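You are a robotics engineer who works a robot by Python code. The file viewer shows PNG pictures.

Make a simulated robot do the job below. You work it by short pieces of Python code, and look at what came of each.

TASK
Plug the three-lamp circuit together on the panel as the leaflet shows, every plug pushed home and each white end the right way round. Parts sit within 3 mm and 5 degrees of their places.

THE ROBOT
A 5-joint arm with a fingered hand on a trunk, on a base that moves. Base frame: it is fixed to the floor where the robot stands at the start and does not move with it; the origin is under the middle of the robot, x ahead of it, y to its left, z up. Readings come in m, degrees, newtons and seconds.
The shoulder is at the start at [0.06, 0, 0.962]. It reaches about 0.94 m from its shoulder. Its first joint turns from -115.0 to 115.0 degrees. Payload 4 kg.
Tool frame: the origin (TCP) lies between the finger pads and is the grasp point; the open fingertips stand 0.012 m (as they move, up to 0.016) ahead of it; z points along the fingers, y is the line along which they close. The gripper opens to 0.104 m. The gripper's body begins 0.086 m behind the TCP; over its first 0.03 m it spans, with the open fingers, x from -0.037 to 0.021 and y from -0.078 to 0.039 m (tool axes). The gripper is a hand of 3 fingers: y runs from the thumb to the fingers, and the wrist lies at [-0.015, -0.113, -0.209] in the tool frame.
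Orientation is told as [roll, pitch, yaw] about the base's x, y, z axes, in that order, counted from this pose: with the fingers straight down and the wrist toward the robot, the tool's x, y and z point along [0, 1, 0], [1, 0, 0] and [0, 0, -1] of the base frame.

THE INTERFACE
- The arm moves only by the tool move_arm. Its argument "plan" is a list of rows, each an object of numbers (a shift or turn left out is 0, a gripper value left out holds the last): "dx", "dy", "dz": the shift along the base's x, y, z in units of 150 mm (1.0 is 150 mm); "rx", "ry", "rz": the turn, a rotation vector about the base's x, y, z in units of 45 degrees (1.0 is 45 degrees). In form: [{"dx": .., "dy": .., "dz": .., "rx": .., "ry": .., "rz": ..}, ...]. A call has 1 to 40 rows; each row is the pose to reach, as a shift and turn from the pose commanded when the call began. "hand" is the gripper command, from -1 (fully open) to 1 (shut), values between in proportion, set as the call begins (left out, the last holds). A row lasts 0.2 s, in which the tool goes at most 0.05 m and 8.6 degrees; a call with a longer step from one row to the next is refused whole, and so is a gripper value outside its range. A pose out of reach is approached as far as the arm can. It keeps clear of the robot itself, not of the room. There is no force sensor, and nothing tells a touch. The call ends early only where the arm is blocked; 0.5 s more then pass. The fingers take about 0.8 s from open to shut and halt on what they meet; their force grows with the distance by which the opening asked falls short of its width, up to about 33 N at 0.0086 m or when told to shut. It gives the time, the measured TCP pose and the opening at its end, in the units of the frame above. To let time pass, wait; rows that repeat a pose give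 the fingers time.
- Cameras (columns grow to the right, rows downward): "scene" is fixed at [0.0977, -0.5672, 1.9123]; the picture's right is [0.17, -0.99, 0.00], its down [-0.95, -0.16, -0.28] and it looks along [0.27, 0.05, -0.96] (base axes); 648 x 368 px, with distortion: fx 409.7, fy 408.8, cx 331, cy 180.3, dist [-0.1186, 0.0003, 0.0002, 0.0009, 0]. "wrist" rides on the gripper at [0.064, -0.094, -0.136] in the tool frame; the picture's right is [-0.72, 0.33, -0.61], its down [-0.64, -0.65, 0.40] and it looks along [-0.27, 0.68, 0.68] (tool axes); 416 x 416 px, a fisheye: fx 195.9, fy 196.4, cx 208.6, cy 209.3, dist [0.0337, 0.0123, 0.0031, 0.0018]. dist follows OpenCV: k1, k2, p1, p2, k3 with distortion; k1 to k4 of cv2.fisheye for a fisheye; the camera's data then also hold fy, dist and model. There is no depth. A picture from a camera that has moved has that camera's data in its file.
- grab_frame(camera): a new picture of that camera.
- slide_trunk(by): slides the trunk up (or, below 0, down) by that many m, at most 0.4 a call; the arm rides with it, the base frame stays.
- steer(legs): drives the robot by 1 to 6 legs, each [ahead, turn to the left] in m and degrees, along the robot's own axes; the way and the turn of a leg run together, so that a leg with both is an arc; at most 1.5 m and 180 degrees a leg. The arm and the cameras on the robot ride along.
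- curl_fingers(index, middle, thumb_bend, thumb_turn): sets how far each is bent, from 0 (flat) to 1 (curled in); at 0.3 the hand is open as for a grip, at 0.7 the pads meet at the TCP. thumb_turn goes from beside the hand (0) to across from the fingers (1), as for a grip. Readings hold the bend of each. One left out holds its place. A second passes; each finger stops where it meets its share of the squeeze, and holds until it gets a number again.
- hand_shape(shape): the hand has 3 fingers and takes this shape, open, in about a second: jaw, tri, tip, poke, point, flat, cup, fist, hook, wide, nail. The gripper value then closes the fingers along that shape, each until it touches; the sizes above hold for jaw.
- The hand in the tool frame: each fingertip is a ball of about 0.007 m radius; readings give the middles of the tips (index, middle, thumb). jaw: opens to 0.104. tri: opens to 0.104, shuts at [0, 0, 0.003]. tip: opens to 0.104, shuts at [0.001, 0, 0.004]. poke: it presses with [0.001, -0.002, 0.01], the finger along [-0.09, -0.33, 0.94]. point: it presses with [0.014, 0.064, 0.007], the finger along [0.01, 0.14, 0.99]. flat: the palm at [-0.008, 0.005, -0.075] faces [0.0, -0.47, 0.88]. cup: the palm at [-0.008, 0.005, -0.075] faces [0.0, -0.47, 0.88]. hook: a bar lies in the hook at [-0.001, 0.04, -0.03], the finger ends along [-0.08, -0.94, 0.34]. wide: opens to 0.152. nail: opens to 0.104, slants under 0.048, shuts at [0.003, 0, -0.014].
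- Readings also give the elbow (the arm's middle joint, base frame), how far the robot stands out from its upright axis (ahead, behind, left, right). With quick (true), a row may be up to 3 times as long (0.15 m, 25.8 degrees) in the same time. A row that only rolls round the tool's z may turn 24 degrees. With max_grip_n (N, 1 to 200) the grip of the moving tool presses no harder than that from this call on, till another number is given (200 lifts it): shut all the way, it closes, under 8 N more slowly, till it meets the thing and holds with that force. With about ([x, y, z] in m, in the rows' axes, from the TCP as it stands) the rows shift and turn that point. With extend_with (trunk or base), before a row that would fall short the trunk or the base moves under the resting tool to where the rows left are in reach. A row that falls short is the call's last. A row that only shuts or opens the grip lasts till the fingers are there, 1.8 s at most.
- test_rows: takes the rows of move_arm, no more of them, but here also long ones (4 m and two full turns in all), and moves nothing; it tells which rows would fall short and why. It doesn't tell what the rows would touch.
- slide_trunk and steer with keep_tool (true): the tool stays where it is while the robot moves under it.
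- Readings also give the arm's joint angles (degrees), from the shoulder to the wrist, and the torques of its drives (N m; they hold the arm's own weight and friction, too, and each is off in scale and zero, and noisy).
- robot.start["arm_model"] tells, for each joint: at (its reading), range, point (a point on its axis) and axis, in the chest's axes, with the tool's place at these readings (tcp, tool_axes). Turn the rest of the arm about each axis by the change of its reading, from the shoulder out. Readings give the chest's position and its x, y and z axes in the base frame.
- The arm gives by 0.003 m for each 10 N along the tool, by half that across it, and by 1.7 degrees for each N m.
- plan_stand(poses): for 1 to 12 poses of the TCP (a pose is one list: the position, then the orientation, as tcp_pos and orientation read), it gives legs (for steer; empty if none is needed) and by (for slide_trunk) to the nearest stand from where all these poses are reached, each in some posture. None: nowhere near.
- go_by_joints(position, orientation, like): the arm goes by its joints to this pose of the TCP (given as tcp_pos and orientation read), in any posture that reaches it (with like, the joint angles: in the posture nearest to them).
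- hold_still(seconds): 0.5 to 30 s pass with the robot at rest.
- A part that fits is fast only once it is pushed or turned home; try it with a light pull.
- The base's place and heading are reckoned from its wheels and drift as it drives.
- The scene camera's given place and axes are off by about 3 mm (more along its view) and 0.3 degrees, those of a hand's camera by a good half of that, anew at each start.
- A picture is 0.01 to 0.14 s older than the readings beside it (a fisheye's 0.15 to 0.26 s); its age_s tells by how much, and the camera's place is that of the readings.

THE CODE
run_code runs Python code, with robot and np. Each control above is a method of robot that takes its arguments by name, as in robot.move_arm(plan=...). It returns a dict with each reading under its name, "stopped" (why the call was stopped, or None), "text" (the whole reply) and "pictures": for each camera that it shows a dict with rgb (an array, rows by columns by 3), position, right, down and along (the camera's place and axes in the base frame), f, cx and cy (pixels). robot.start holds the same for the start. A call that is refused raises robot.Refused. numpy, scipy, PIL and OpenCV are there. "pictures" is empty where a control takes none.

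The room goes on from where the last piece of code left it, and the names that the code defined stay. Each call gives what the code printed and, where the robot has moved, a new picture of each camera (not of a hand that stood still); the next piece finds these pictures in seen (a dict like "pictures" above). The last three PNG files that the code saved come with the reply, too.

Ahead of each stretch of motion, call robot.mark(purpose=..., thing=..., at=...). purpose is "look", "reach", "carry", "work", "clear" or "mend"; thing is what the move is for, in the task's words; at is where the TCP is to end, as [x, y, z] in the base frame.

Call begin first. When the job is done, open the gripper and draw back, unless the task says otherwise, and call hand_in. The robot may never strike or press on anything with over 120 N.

Request:
begin()

```text
The code runs in /workdir/runs/start0.
clock: 0.0
tcp_pos: [0.5648, 0.0233, 1.0207]
orientation: [0.4, 0.0, 0.3]
grip_width: 0.1036
shape: jaw
bend: [0.3, 0.3, 0.3, 0.97]
fingertips: [[0.0058, 0.0587, 0.0028], [-0.0105, 0.0589, 0.0044], [-0.0002, -0.0589, 0.0017]]
joint angles: [-1.0, 0.8, 0.0, 107.4, 0.0, 34.8, 0.8]
joint torques: [0.0, -10.94, -0.12, -7.38, -0.03, -0.68, 0.08]
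elbow: [0.101, 0.001, 1.301]
trunk travel left (down, up): [-0.475, 0.515]
robot x, y, heading: [-0.0018, -0.002, -0.0]
stands out: [0.64, 0.286, 0.326, 0.326]
chest position: [0.0005, 0.0013, 0.9654]
chest axes: [[1.0, 0.0, 0.0], [0.0, 1.0, -0.0001], [0.0, 0.0001, 1.0]]
at 0 s; pictures: scene, wrist
```

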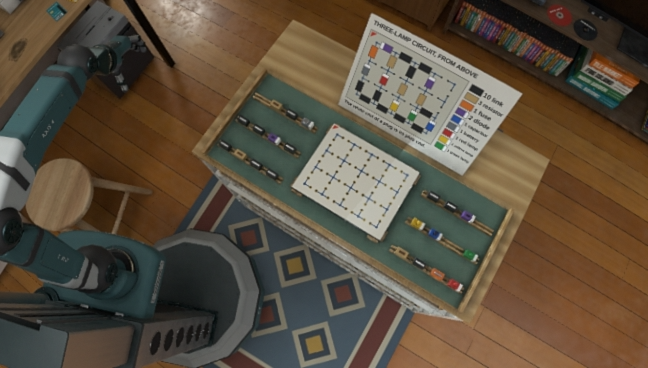

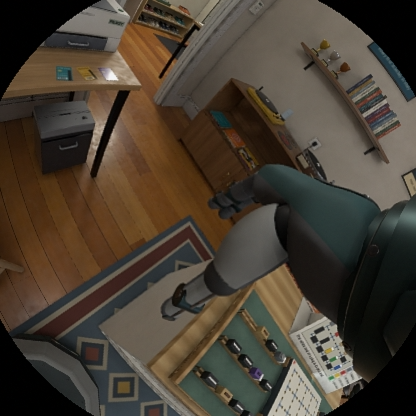

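```python
from PIL import Image
import cv2, json
s=robot.start
for k,v in s.items():
    if k!='pictures' and k!='text': print(k,v)
for c,p in s['pictures'].items():
    print(c,{k:v for k,v in p.items() if k!='rgb'})
im=s['pictures']['scene']['rgb']
Image.fromarray(im[0:190,330:530]).resize((1200,1140),Image.BICUBIC).save('a.png')
Image.fromarray(im[60:330,190:540]).resize((1400,1080),Image.BICUBIC).save('b.png')
```

```text
stopped None
clock 0.0
tcp_pos [0.5648, 0.0233, 1.0207]
orientation [0.4, 0.0, 0.3]
grip_width 0.1036
shape jaw
bend [0.3, 0.3, 0.3, 0.97]
fingertips [[0.0058, 0.0587, 0.0028], [-0.0105, 0.0589, 0.0044], [-0.0002, -0.0589, 0.0017]]
joint angles [-1.0, 0.8, 0.0, 107.4, 0.0, 34.8, 0.8]
joint torques [0.0, -10.94, -0.12, -7.38, -0.03, -0.68, 0.08]
elbow [0.101, 0.001, 1.301]
trunk travel left (down, up) [-0.475, 0.515]
robot x, y, heading [-0.0018, -0.002, -0.0]
stands out [0.64, 0.286, 0.326, 0.326]
chest position [0.0005, 0.0013, 0.9654]
chest axes [[1.0, 0.0, 0.0], [0.0, 1.0, -0.0001], [0.0, 0.0001, 1.0]]
arm_model {'at': [-0.97, 0.76, 0.0, 107.42, 0.0, 34.82, 0.79], 'range': [[-112.0, 112.0], [-18.0, 155.0], [0.0, 0.0], [2.0, 147.0], [0.0, 0.0], [-115.0, 115.0], [-172.0, 172.0]], 'point': [[0.06, -0.0001, -0.1039], [0.06, -0.0001, -0.0039], [0.0613, -0.0001, 0.0979], [0.1018, 0.0006, 0.3349], [0.2213, 0.0026, 0.335], [0.4504, 0.0065, 0.2598], [0.4925, 0.0072, 0.2039]], 'axis': [[0.0, 0.0001, -1.0], [-0.0169, 0.9999, 0.0001], [0.0, 0.0, 0.0], [-0.0169, 0.9999, 0.0001], [0.0, 0.0, 0.0], [-0.0169, 0.9999, 0.0001], [0.6016, 0.0102, -0.7987]], 'slides': [False, False, False, False, False, False, False], 'tcp': [0.5637, 0.024, 0.0507], 'tool_axes': [[-0.0059, 0.9999, 0.0083], [1.0, 0.0059, -0.0001], [-0.0002, 0.0083, -1.0]]}
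scene {'position': array([ 0.0977, -0.5672,  1.9123]), 'right': array([ 0.1653, -0.9862,  0.    ]), 'down': array([-0.9476, -0.1588, -0.2772]), 'along': array([ 0.2734,  0.0458, -0.9608]), 'f': 409.7, 'cx': 331.0, 'cy': 180.3, 'fy': 408.8, 'dist': array([-0.1186,  0.0003,  0.0002,  0.0009,  0.    ]), 'model': 'radial', 'age_s': 0.089}
wrist {'position': array([0.4694, 0.0861, 1.1559]), 'right': array([ 0.3303, -0.7232,  0.6065]), 'down': array([-0.6501, -0.6402, -0.4092]), 'along': array([ 0.6843, -0.2591, -0.6817]), 'f': 195.9, 'cx': 208.6, 'cy': 209.3, 'fy': 196.4, 'dist': array([0.0337, 0.0123, 0.0031, 0.0018]), 'model': 'fisheye', 'age_s': 0.207}
at 0 s; pictures: a.png, b.png
```

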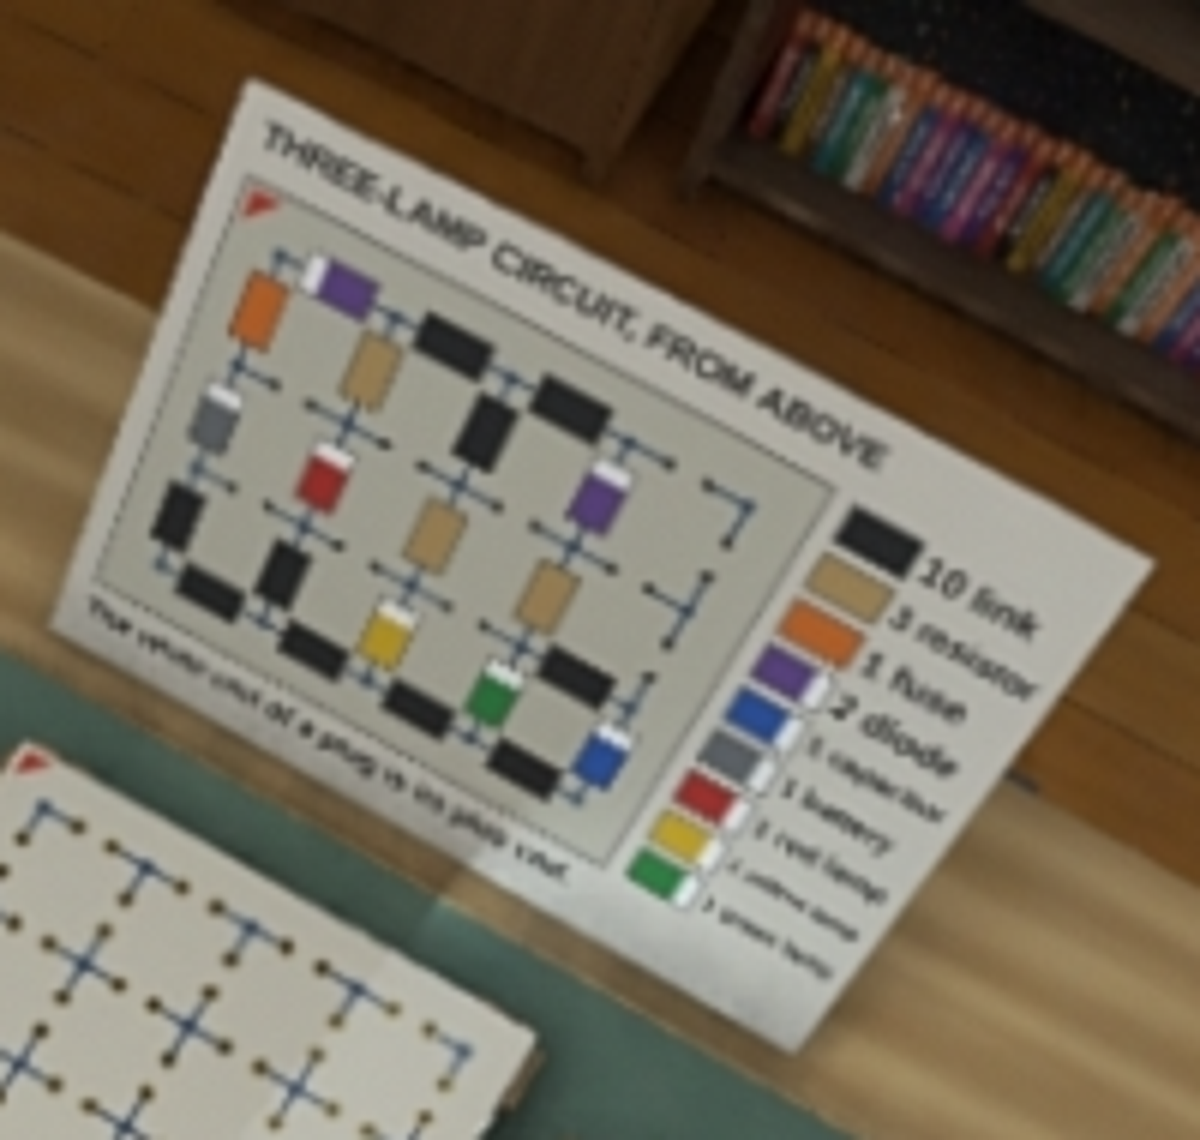

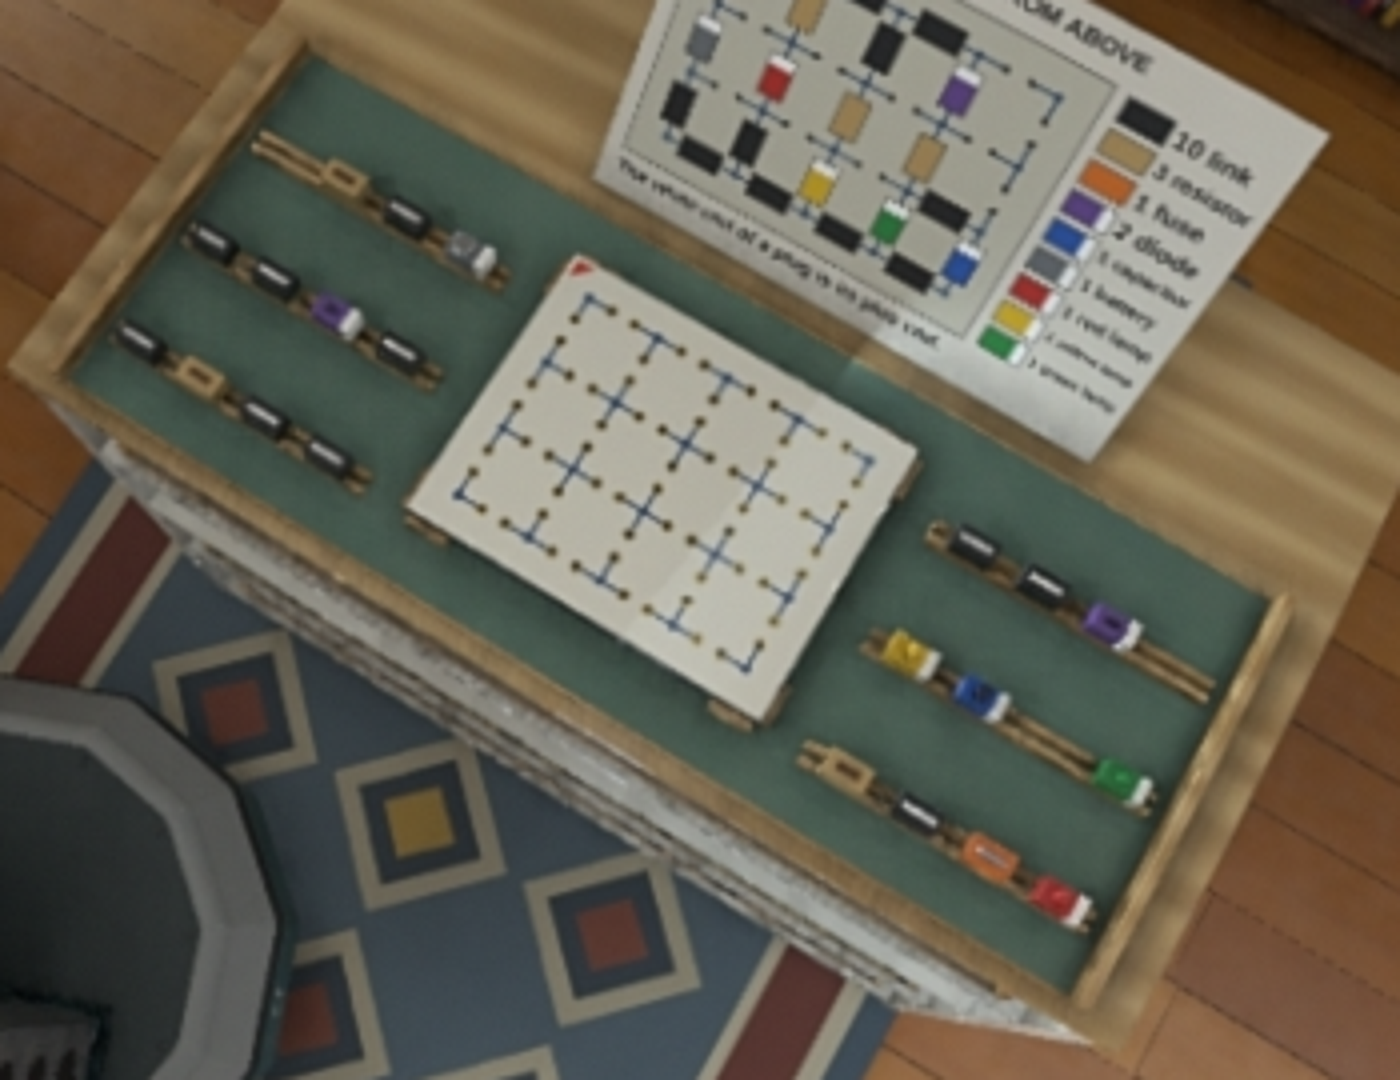

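```python
w=s['pictures']['wrist']['rgb']
Image.fromarray(w[276:416,170:370]).resize((1400,980),Image.BICUBIC).save('a.png')
Image.fromarray(w[130:350,130:350]).resize((1100,1100),Image.BICUBIC).save('b.png')
Image.fromarray(im).resize((1296,736),Image.BICUBIC).save('c.png')
print([m for m in dir(robot) if not m.startswith('_')])
print(s['text'])
```

```text
['Refused', 'start']
clock: 0.0
tcp_pos: [0.5648, 0.0233, 1.0207]
orientation: [0.4, 0.0, 0.3]
grip_width: 0.1036
shape: jaw
bend: [0.3, 0.3, 0.3, 0.97]
fingertips: [[0.0058, 0.0587, 0.0028], [-0.0105, 0.0589, 0.0044], [-0.0002, -0.0589, 0.0017]]
joint angles: [-1.0, 0.8, 0.0, 107.4, 0.0, 34.8, 0.8]
joint torques: [0.0, -10.94, -0.12, -7.38, -0.03, -0.68, 0.08]
elbow: [0.101, 0.001, 1.301]
trunk travel left (down, up): [-0.475, 0.515]
robot x, y, heading: [-0.0018, -0.002, -0.0]
stands out: [0.64, 0.286, 0.326, 0.326]
chest position: [0.0005, 0.0013, 0.9654]
chest axes: [[1.0, 0.0, 0.0], [0.0, 1.0, -0.0001], [0.0, 0.0001, 1.0]]
at 0 s; pictures: a.png, b.png, c.png
```

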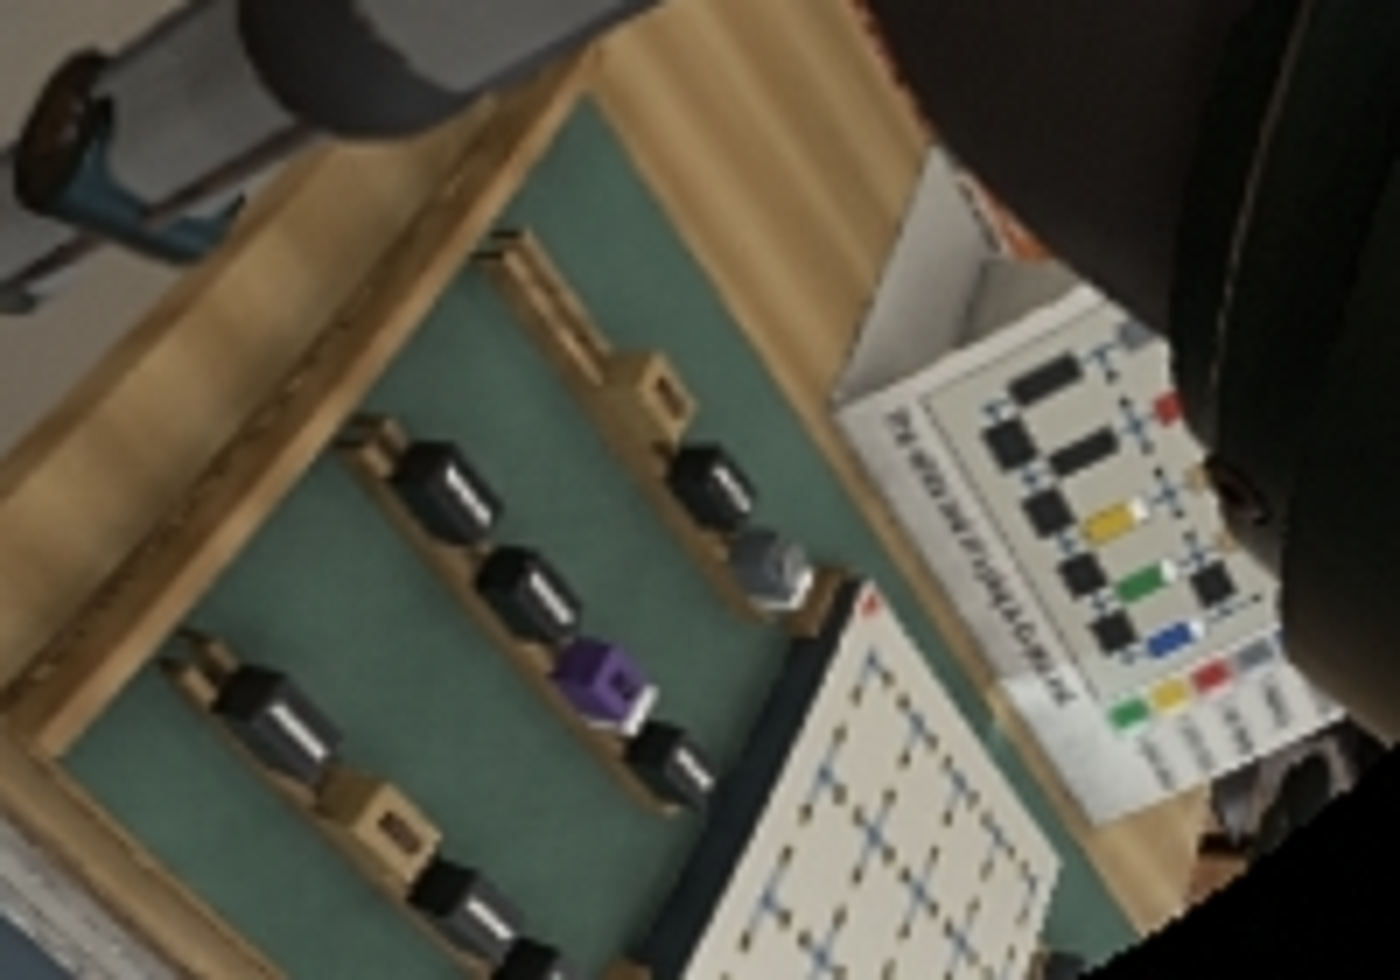

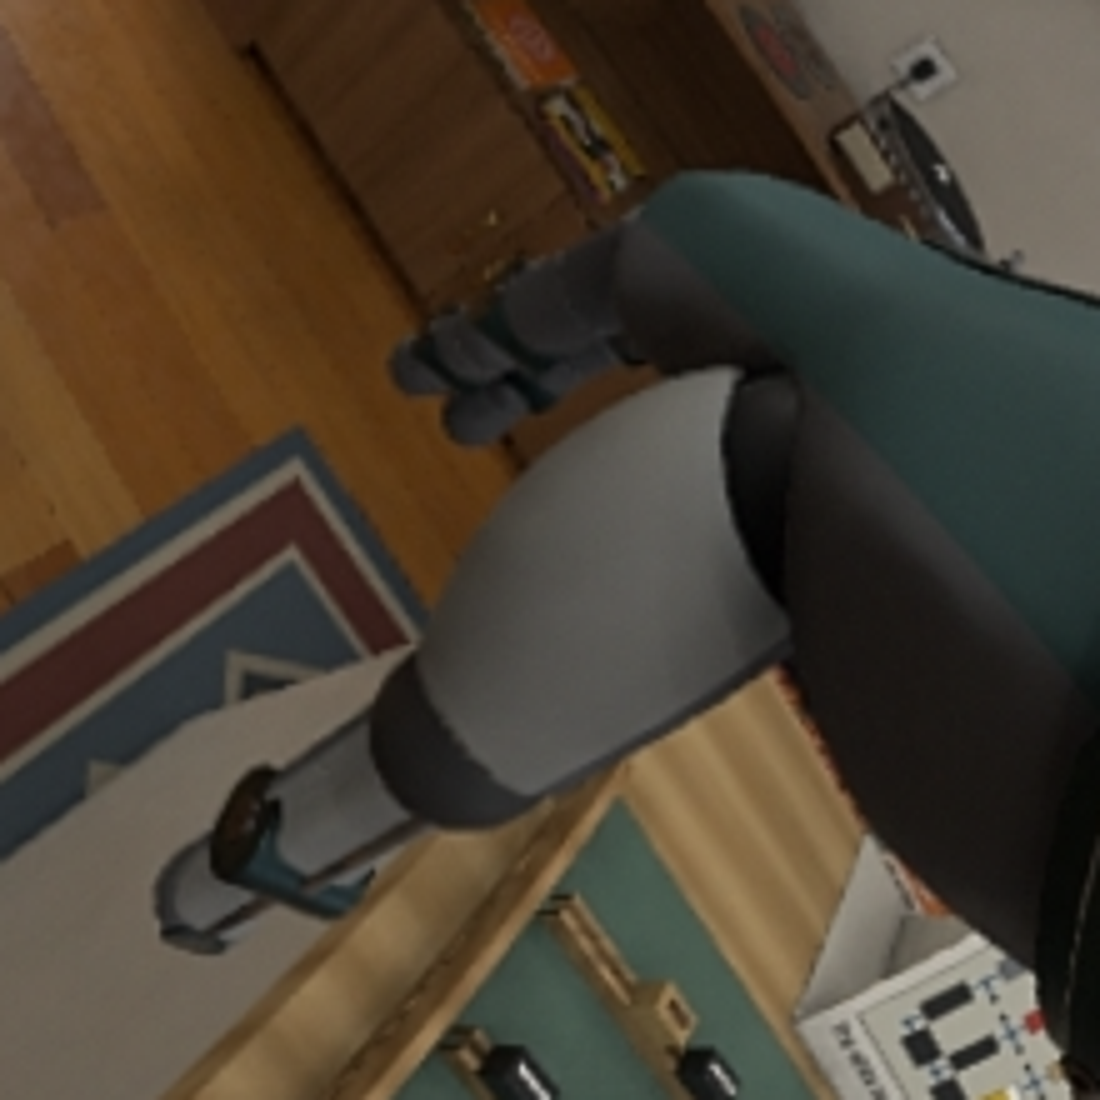

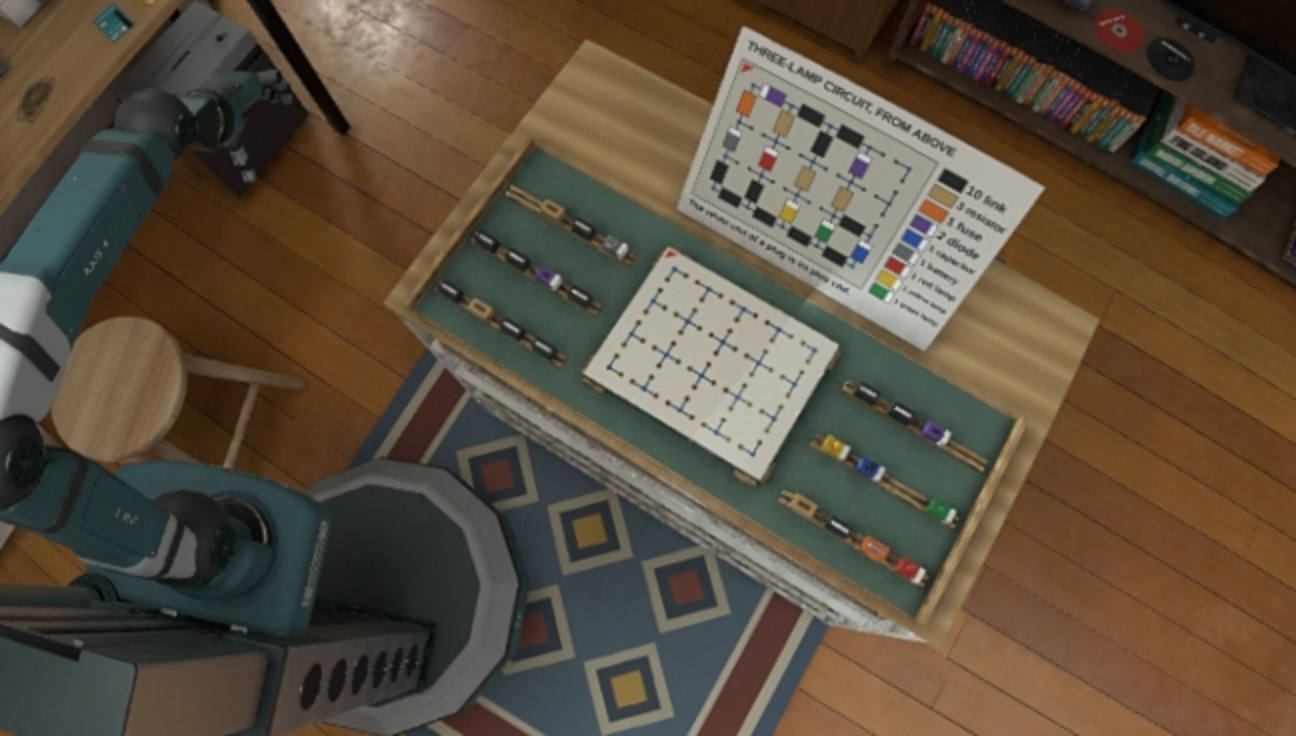

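```python
lib = r'''
import numpy as np, cv2
from PIL import Image, ImageDraw
from scipy.spatial.transform import Rotation as Rot
from scipy.optimize import least_squares
def camR(c): 
    R=np.array([c['right'],c['down'],c['along']],float)
    u,_,vt=np.linalg.svd(R); return u@vt
def proj(c,P):
    P=np.asarray(P,float); sh=P.shape[:-1]; P=P.reshape(-1,3)
    q=(P-np.asarray(c['position']))@camR(c).T
    d=c['dist']
    if c['model']=='fisheye':
        r=np.hypot(q[:,0],q[:,1])+1e-12; th=np.arctan2(r,q[:,2])
        t=th*(1+d[0]*th**2+d[1]*th**4+d[2]*th**6+d[3]*th**8)
        x=q[:,0]/r*t; y=q[:,1]/r*t
    else:
        a=q[:,0]/q[:,2]; b=q[:,1]/q[:,2]; r2=a*a+b*b
        k=1+d[0]*r2+d[1]*r2**2+d[4]*r2**3
        x=a*k+2*d[2]*a*b+d[3]*(r2+2*a*a); y=b*k+d[2]*(r2+2*b*b)+2*d[3]*a*b
    return np.stack([c['f']*x+c['cx'],c['fy']*y+c['cy']],-1).reshape(*sh,2)
def ray(c,uv):
    uv=np.asarray(uv,float); sh=uv.shape[:-1]; uv=uv.reshape(-1,2)
    x=(uv[:,0]-c['cx'])/c['f']; y=(uv[:,1]-c['cy'])/c['fy']; d=c['dist']
    if c['model']=='fisheye':
        t=np.hypot(x,y)+1e-12; th=t.copy()
        for _ in range(20):
            f=th*(1+d[0]*th**2+d[1]*th**4+d[2]*th**6+d[3]*th**8)-t
            th-=f/(1+3*d[0]*th**2+5*d[1]*th**4+7*d[2]*th**6+9*d[3]*th**8)
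        q=np.stack([x/t*np.sin(th),y/t*np.sin(th),np.cos(th)],-1)
    else:
        a,b=x.copy(),y.copy()
        for _ in range(30):
            r2=a*a+b*b; k=1+d[0]*r2+d[1]*r2**2+d[4]*r2**3
            a=(x-2*d[2]*a*b-d[3]*(r2+2*a*a))/k; b=(y-d[2]*(r2+2*b*b)-2*d[3]*a*b)/k
        q=np.stack([a,b,np.ones_like(a)],-1); q/=np.linalg.norm(q,axis=1)[:,None]
    return (q@camR(c)).reshape(*sh,3)
def onz(c,uv,z):
    r=ray(c,uv); p=np.asarray(c['position'])
    return p+r*((z-p[2])/r[...,2:3])
def tri(obs):
    A=np.zeros((3,3)); b=np.zeros(3)
    for c,uv in obs:
        r=ray(c,uv); M=np.eye(3)-np.outer(r,r); A+=M; b+=M@np.asarray(c['position'])
    P=np.linalg.solve(A,b)
    return P,[np.round(proj(c,P)-np.array(uv),2) for c,uv in obs]
R0=np.array([[0,1,0],[1,0,0],[0,0,-1.]]).T
def o2R(o): return Rot.from_euler('xyz',o,degrees=True).as_matrix()@R0
def R2o(R): return Rot.from_matrix(R@R0.T).as_euler('xyz',degrees=True)
def Rz(a): return Rot.from_euler('z',a,degrees=True).as_matrix()
def Rx(a): return Rot.from_euler('x',a,degrees=True).as_matrix()
def Ry(a): return Rot.from_euler('y',a,degrees=True).as_matrix()
'''
open('lib.py','w').write(lib); exec(lib)
np.set_printoptions(precision=4,suppress=True,linewidth=160)
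S0=s['pictures']['scene']; W0=s['pictures']['wrist']
def sb(x,y): return (190+(x+.5)/4-.5, 60+(y+.5)/4-.5)
def wa(x,y): return (170+(x+.5)/7-.5, 276+(y+.5)/7-.5)
pairs={'red tri':((579,268),(868,603)),'n00':((589,299),(873,655)),'n10':((548,362),(824,778)),'n20':((503,428),(768,905)),'n11':((615,402),(873,833)),
'res top':((343,177),(670,392)),'link':((406,216),(732,488)),'link2':((213,243),(468,497)),'link3':((276,280),(550,597)),'link4':((140,341),(298,730)),'res2':((201,376),(398,832)),
'felt corner':((310,57),(590,95)),'felt c2':((68,378),(55,760)),'pan corner':((921,451),(1060,862)),'leaf bl':((594,178),(835,405)),'leaf br':((1088,462),(1097,825))}
for k,(a,b) in pairs.items():
    print(k,*tri([(S0,sb(*a)),(W0,wa(*b))]))
```

```text
red tri [ 0.5656 -0.4981  0.8234] [array([-0.19,  0.83]), array([ 0.43, -0.7 ])]
n00 [ 0.5438 -0.5091  0.8236] [array([-0.14,  0.55]), array([ 0.29, -0.46])]
n10 [ 0.4897 -0.488   0.8243] [array([-0.35,  1.05]), array([ 0.6 , -0.94])]
n20 [ 0.4362 -0.4652  0.8252] [array([-0.38,  0.93]), array([ 0.59, -0.88])]
n11 [ 0.4697 -0.5394  0.8229] [array([-0.22,  0.65]), array([ 0.35, -0.55])]
res top [ 0.6059 -0.3173  0.8335] [array([-0.07,  0.42]), array([ 0.27, -0.42])]
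link [ 0.5836 -0.3685  0.8317] [array([-0.07,  0.34]), array([ 0.21, -0.33])]
link2 [ 0.5413 -0.2344  0.832 ] [array([ 0.  , -0.02]), array([-0.01,  0.02])]
link3 [ 0.5214 -0.2856  0.8297] [array([ 0.03, -0.1 ]), array([-0.07,  0.1 ])]
link4 [ 0.4589 -0.1999  0.8316] [array([ 0.01, -0.03]), array([-0.03,  0.03])]
res2 [ 0.439  -0.2493  0.8321] [array([-0.16,  0.31]), array([ 0.31, -0.37])]
felt corner [ 0.7105 -0.2658  0.809 ] [array([-0.05,  1.37]), array([ 0.78, -1.32])]
felt c2 [ 0.4297 -0.1461  0.808 ] [array([-0.13,  0.21]), array([ 0.28, -0.27])]
pan corner [ 0.4687 -0.7563  0.8212] [array([-0.37,  1.14]), array([ 0.46, -0.8 ])]
leaf bl [ 0.6562 -0.4952  0.7907] [array([-0.05,  0.37]), array([ 0.18, -0.3 ])]
leaf br [ 0.4919 -0.8833  0.7907] [array([-0.28,  0.91]), array([ 0.32, -0.58])]
at 0 s; pictures: none, as the robot has not moved
```

```python
lib2=r'''
from scipy import ndimage as ndi
def sample(img,uv,order=3):
    uv=np.asarray(uv); img=img.astype(float)
    if img.ndim==2: return ndi.map_coordinates(img,[uv[...,1],uv[...,0]],order=order,mode='nearest')
    return np.stack([ndi.map_coordinates(img[...,k],[uv[...,1],uv[...,0]],order=order,mode='nearest') for k in range(3)],-1)
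def save(a,n): Image.fromarray(np.clip(a,0,255).astype(np.uint8)).save(n)
def crop(c,x0,y0,x1,y1,k,n=None,gain=1):
    a=c['rgb'] if isinstance(c,dict) else c
    I=Image.fromarray(np.clip(a[y0:y1,x0:x1]*float(gain),0,255).astype(np.uint8)).resize(((x1-x0)*k,(y1-y0)*k),Image.BICUBIC)
    if n: I.save(n)
    return I
'''
open('lib2.py','w').write(lib2); exec(lib2)
nodes={(0,0):(589,299),(0,1):(658,339),(0,2):(728,379),(0,3):(799,420),(0,4):(870,462),(1,0):(548,362),(1,1):(615,402),(1,2):(686,443),(1,3):(758,485),(1,4):(829,527),
(2,0):(503,428),(2,1):(572,469),(2,2):(643,511),(2,3):(716,553),(2,4):(789,596),(3,0):(459,494),(3,1):(529,537),(3,2):(601,580),(3,3):(674,624),(3,4):(748,668)}
def res(p):
    out=[]
    for (r,c),xy in nodes.items():
        h=np.radians(p[2]); v=np.array([np.cos(h),np.sin(h),0]); u=np.array([np.sin(h),-np.cos(h),0])
        P=np.array([p[0],p[1],0.823])+u*(c-2)*p[3]+v*(1.5-r)*p[4]
        out+=list(proj(S0,P)-sb(*xy))
    return out
f=least_squares(res,[0.42,-0.58,-22,0.057,0.057]); print(f.x,np.std(f.fun))
C0=np.array([f.x[0],f.x[1],0.]); H0=f.x[2]
Vv=np.array([np.cos(np.radians(H0)),np.sin(np.radians(H0)),0]); Uu=np.array([Vv[1],-Vv[0],0])
def T2B(u,v,z): 
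    u,v,z=np.broadcast_arrays(u,v,z); return C0+u[...,None]*Uu+v[...,None]*Vv+z[...,None]*np.array([0,0,1.])
def B2T(P): 
    P=np.asarray(P)-C0; return np.stack([P@Uu,P@Vv,P[...,2]],-1)
def rect(c,u0,u1,v0,v1,z,res):
    uu,vv=np.meshgrid(np.arange(u0,u1,res),np.arange(v1,v0,-res))
    return sample(c['rgb'],proj(c,T2B(uu,vv,z)))
save(rect(S0,-0.48,0.48,-0.25,0.35,0.83,0.0006),'a.png')
print(B2T([0,0,0]),B2T([0.5648,0.0233,1.02]))
for k,(a,b) in pairs.items(): print(k,B2T(tri([(S0,sb(*a)),(W0,wa(*b))])[0]))
for n,xy in dict(fl=(387,303),bl=(586,40),br=(1098,320),fr=(945,650)).items(): print(n,B2T(onz(S0,np.array(xy)/2-.25,0.79)))
print('leaf tl ray',[B2T(onz(S0,np.array((744,27))/2-.25,z)) for z in (0.95,1.0,1.05)])
print('leaf tr ray',[B2T(onz(S0,np.array((1044,188))/2-.25,z)) for z in (0.95,1.0,1.05)])
for xy in [(465,395),(510,430),(830,620),(915,640),(430,345)]: print(xy,[B2T(onz(S0,np.array(xy)/2-.25,z)) for z in (0,0.75)])
print('stool',[B2T(onz(S0,np.array((118,388))/2-.25,z)) for z in (0.45,0.6)],B2T(onz(S0,np.array((305,385))/2-.25,0)))
```

```text
[  0.423   -0.5829 -22.3068   0.0575   0.0571] 0.16873246312288556
[-0.3787 -0.6125  0.    ] [-0.6147 -0.0989  1.02  ]
red tri [-0.1326  0.0998  0.8234]
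n00 [-0.1142  0.0838  0.8236]
n10 [-0.1131  0.0257  0.8243]
n20 [-0.1139 -0.0324  0.8252]
n11 [-0.0579  0.0268  0.8229]
res top [-0.3152  0.0684  0.8335]
link [-0.2593  0.0672  0.8317]
link2 [-0.3673 -0.0228  0.832 ]
link3 [-0.3124 -0.0218  0.8297]
link4 [-0.368  -0.1121  0.8316]
res2 [-0.3147 -0.1118  0.8321]
felt corner [-0.4025  0.1456  0.809 ]
felt c2 [-0.4067 -0.1596  0.808 ]
pan corner [0.143  0.1081 0.8212]
leaf bl [-0.1696  0.1825  0.7907]
leaf br [0.2517 0.1778 0.7907]
fl [-0.4552 -0.1704  0.79  ]
bl [-0.4596  0.3702  0.79  ]
br [0.4591 0.3673 0.79  ]
fr [ 0.4684 -0.1742  0.79  ]
leaf tl ray [array([-0.2003,  0.4108,  0.95  ]), array([-0.1843,  0.3735,  1.    ]), array([-0.1682,  0.3362,  1.05  ])]
leaf tr ray [array([0.271, 0.407, 0.95 ]), array([0.2626, 0.3699, 1.    ]), array([0.2541, 0.3328, 1.05  ])]
(465, 395) [array([-0.5428, -0.1626, -0.    ]), array([-0.2872, -0.2192,  0.75  ])]
(510, 430) [array([-0.4006, -0.1753,  0.    ]), array([-0.2007, -0.2269,  0.75  ])]
(830, 620) [array([ 0.4615, -0.1572,  0.    ]), array([ 0.3232, -0.2159,  0.75  ])]
(915, 640) [array([ 0.6508, -0.0964,  0.    ]), array([ 0.4383, -0.179 ,  0.75  ])]
(430, 345) [array([-0.6916, -0.1055,  0.    ]), array([-0.3776, -0.1845,  0.75  ])]
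stool [array([-0.9911, -0.5574,  0.45  ]), array([-0.8782, -0.5317,  0.6   ])] [-0.8999 -0.3559  0.    ]
at 0 s; pictures: a.png
```

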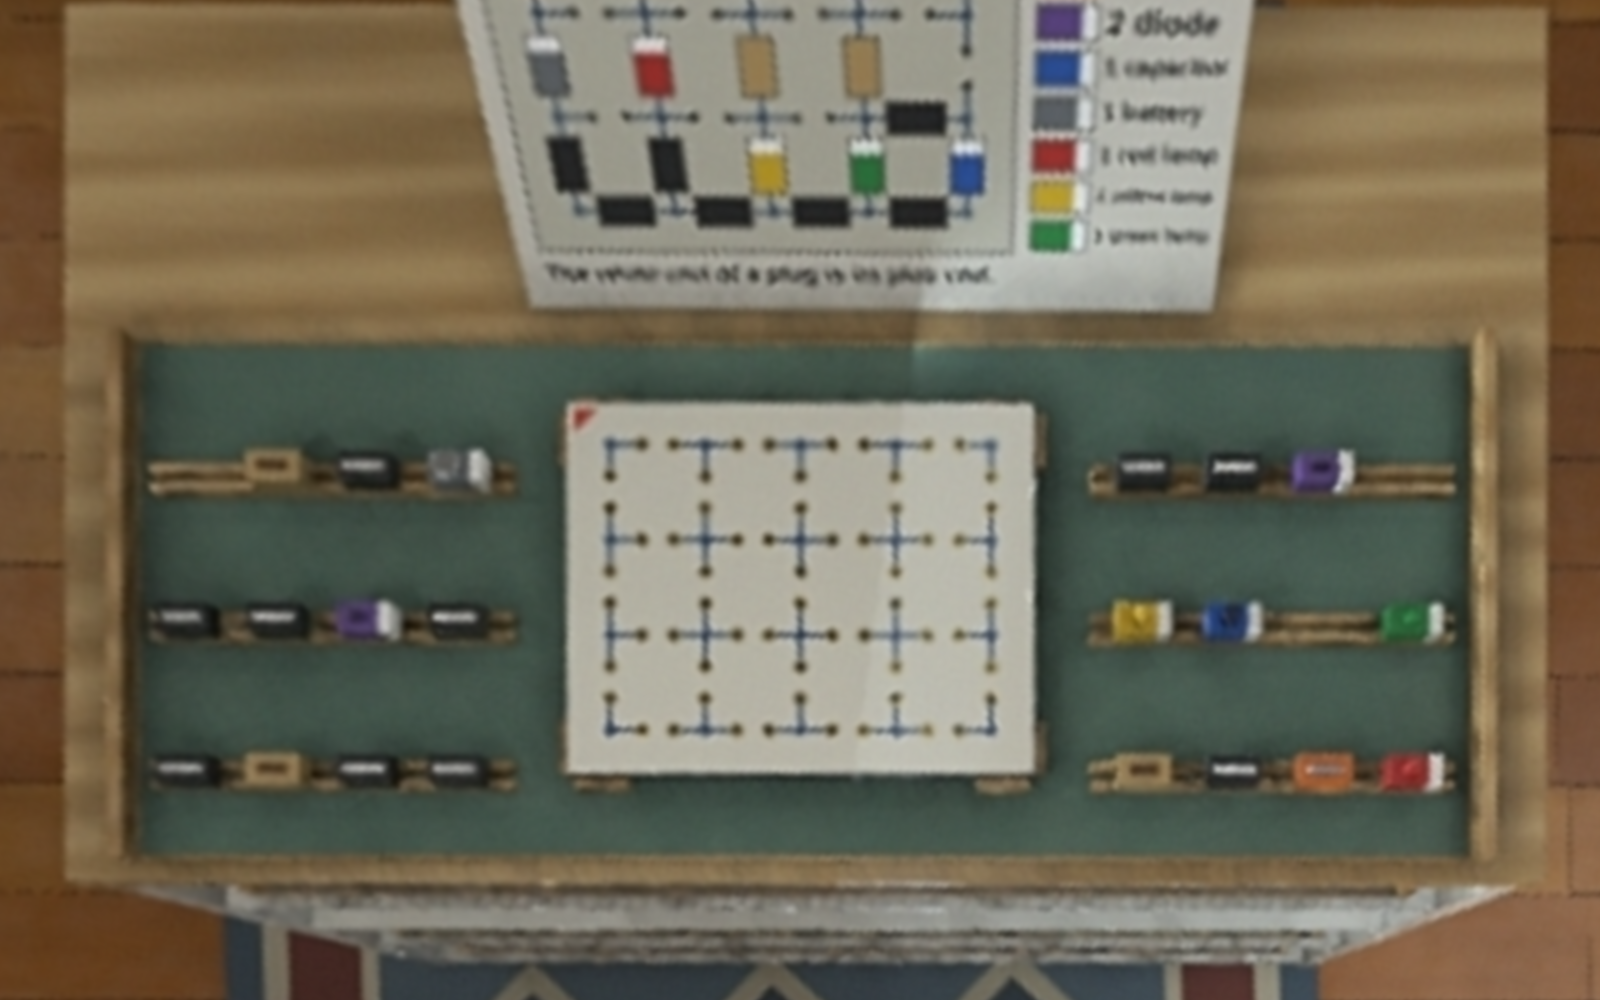

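```python
for z in (0.1,0.2,0.3):
    print(z,[tuple(np.round(onz(S0,np.array(xy)/2-.25,z)[:2],3)) for xy in [(318,487),(378,460),(440,465),(495,503),(519,562),(517,630),(490,685),(430,722),(360,735)]])
crop(S0,50,15,170,95,10,'a.png',1.5)
crop(W0,190,150,300,240,10,'b.png',2)
crop(S0,130,190,420,368,5,'c.png',1.3)
```

```text
0.1 [(np.float64(0.192), np.float64(0.238)), (np.float64(0.277), np.float64(0.116)), (np.float64(0.291), np.float64(-0.028)), (np.float64(0.229), np.float64(-0.169)), (np.float64(0.113), np.float64(-0.248)), (np.float64(-0.029), np.float64(-0.273)), (np.float64(-0.151), np.float64(-0.239)), (np.float64(-0.25), np.float64(-0.128)), (np.float64(-0.307), np.float64(0.015))]
0.2 [(np.float64(0.187), np.float64(0.194)), (np.float64(0.267), np.float64(0.078)), (np.float64(0.28), np.float64(-0.058)), (np.float64(0.222), np.float64(-0.191)), (np.float64(0.112), np.float64(-0.266)), (np.float64(-0.022), np.float64(-0.289)), (np.float64(-0.138), np.float64(-0.257)), (np.float64(-0.231), np.float64(-0.152)), (np.float64(-0.285), np.float64(-0.017))]
0.3 [(np.float64(0.182), np.float64(0.149)), (np.float64(0.257), np.float64(0.04)), (np.float64(0.27), np.float64(-0.088)), (np.float64(0.215), np.float64(-0.213)), (np.float64(0.111), np.float64(-0.284)), (np.float64(-0.015), np.float64(-0.306)), (np.float64(-0.124), np.float64(-0.275)), (np.float64(-0.212), np.float64(-0.177)), (np.float64(-0.263), np.float64(-0.049))]
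at 0 s; pictures: a.png, b.png, c.png
```

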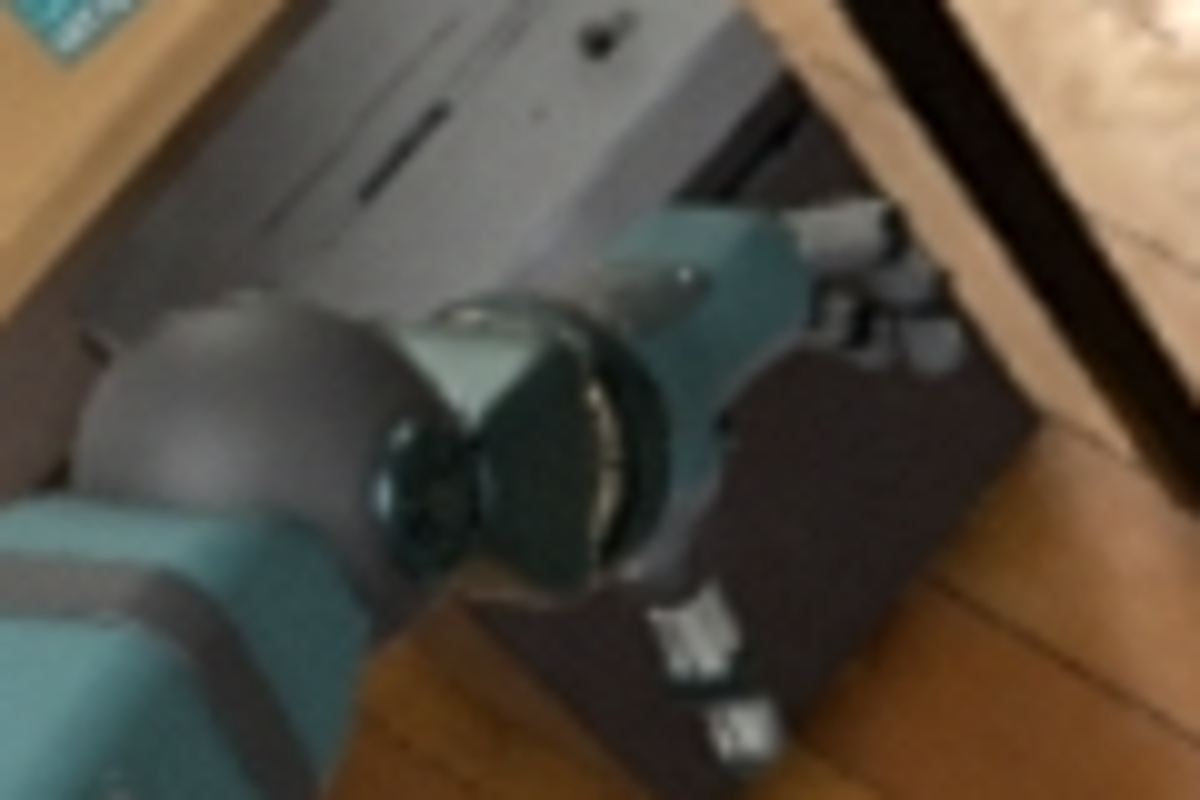

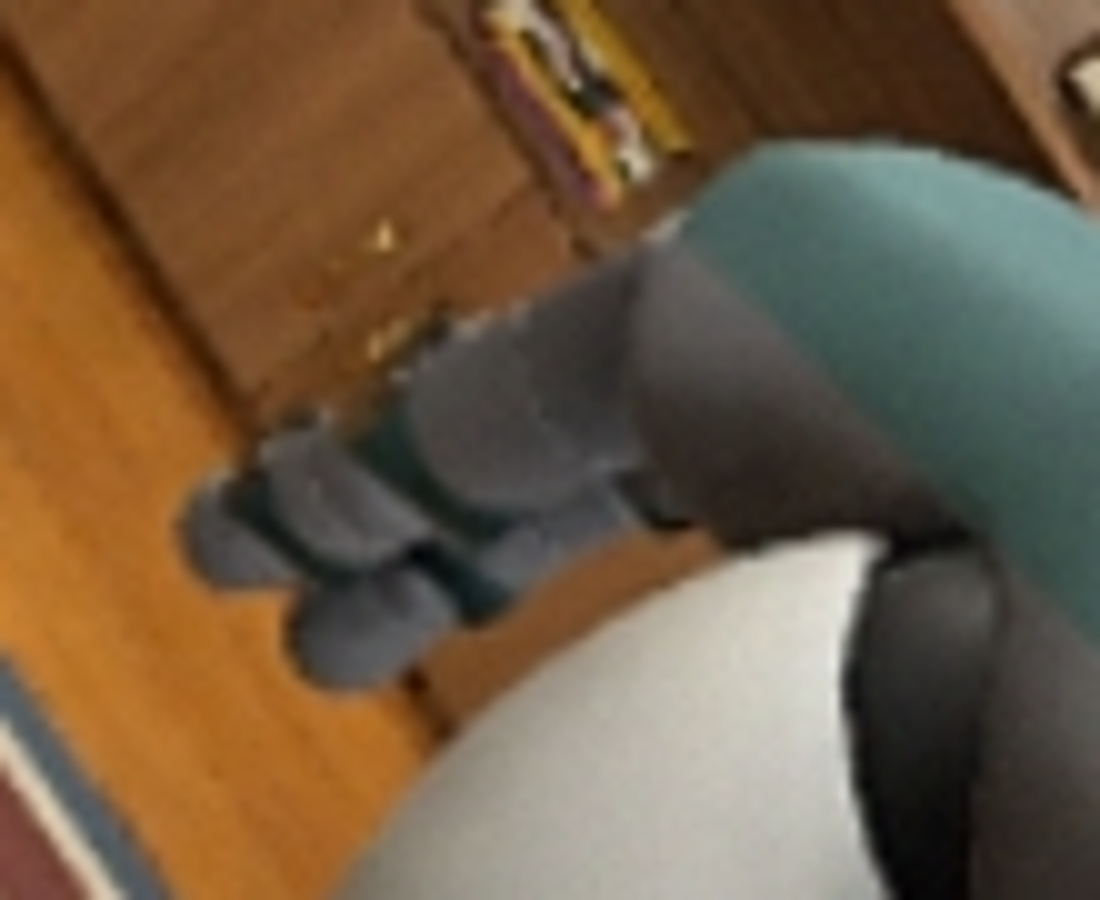

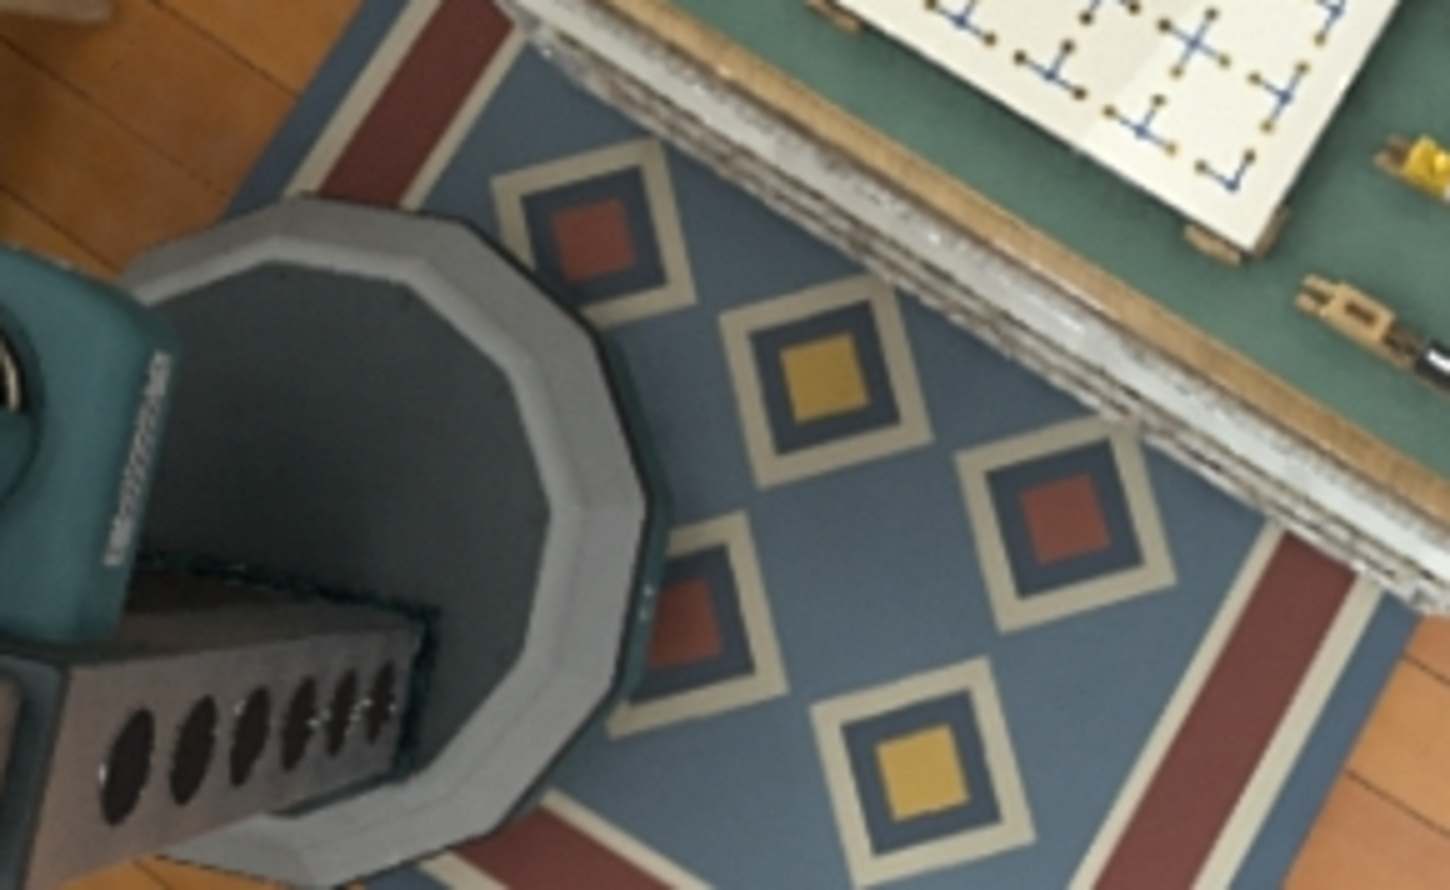

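```python
A37=np.radians(37.0)
def hd(p):
    p=np.asarray(p,float); return np.stack([p[...,0],p[...,1]*np.cos(A37)-p[...,2]*np.sin(A37),p[...,1]*np.sin(A37)+p[...,2]*np.cos(A37)],-1)
robot.mark(purpose="reach",thing="first plug (pre-shape the fingers)",at=[0.5648,0.0233,1.0207])
r=robot.curl_fingers(index=0.76,middle=0.76,thumb_bend=0.48)
print(r['text']); print(hd(r['fingertips'])*1000)
print(hd(s['fingertips'])*1000)
g=robot.grab_frame(camera='wrist'); print(g.keys()); W1=g['pictures']['wrist']
S1=robot.grab_frame(camera='scene')['pictures']['scene']
crop(W1,150,170,300,320,7,'a.png',1.8)
crop(S1,80,20,160,80,12,'b.png',1.5)
```

```text
clock: 2.0
tcp_pos: [0.5638, 0.0247, 1.0188]
orientation: [0.4, 0.0, 0.3]
grip_width: 0.0177
shape: fingers
bend: [0.76, 0.76, 0.55, 0.98]
fingertips: [[0.0047, -0.0064, -0.0047], [-0.0099, -0.0051, -0.0074], [0.0039, -0.0374, 0.0027]]
joint angles: [-1.0, 0.8, 0.0, 107.6, 0.0, 34.7, 0.8]
joint torques: [0.07, -10.87, -0.12, -7.15, -0.03, -0.73, 0.09]
elbow: [0.101, 0.001, 1.301]
trunk travel left (down, up): [-0.475, 0.515]
robot x, y, heading: [-0.0018, -0.002, -0.0]
stands out: [0.61, 0.286, 0.326, 0.326]
chest position: [0.0006, 0.0013, 0.9654]
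chest axes: [[1.0, 0.0, -0.0001], [0.0, 1.0, -0.0001], [0.0001, 0.0001, 1.0]]
[[  4.7     -2.2827  -7.6052]
 [ -9.9      0.3804  -8.9792]
 [  3.9    -31.4939 -20.3516]]
[[  5.8     45.1948  37.5627]
 [-10.5     44.3916  38.9609]
 [ -0.2    -48.0627 -34.0892]]
dict_keys(['stopped', 'text', 'taken', 'pictures'])
at 2 s; pictures: scene, wrist, a.png, b.png
```

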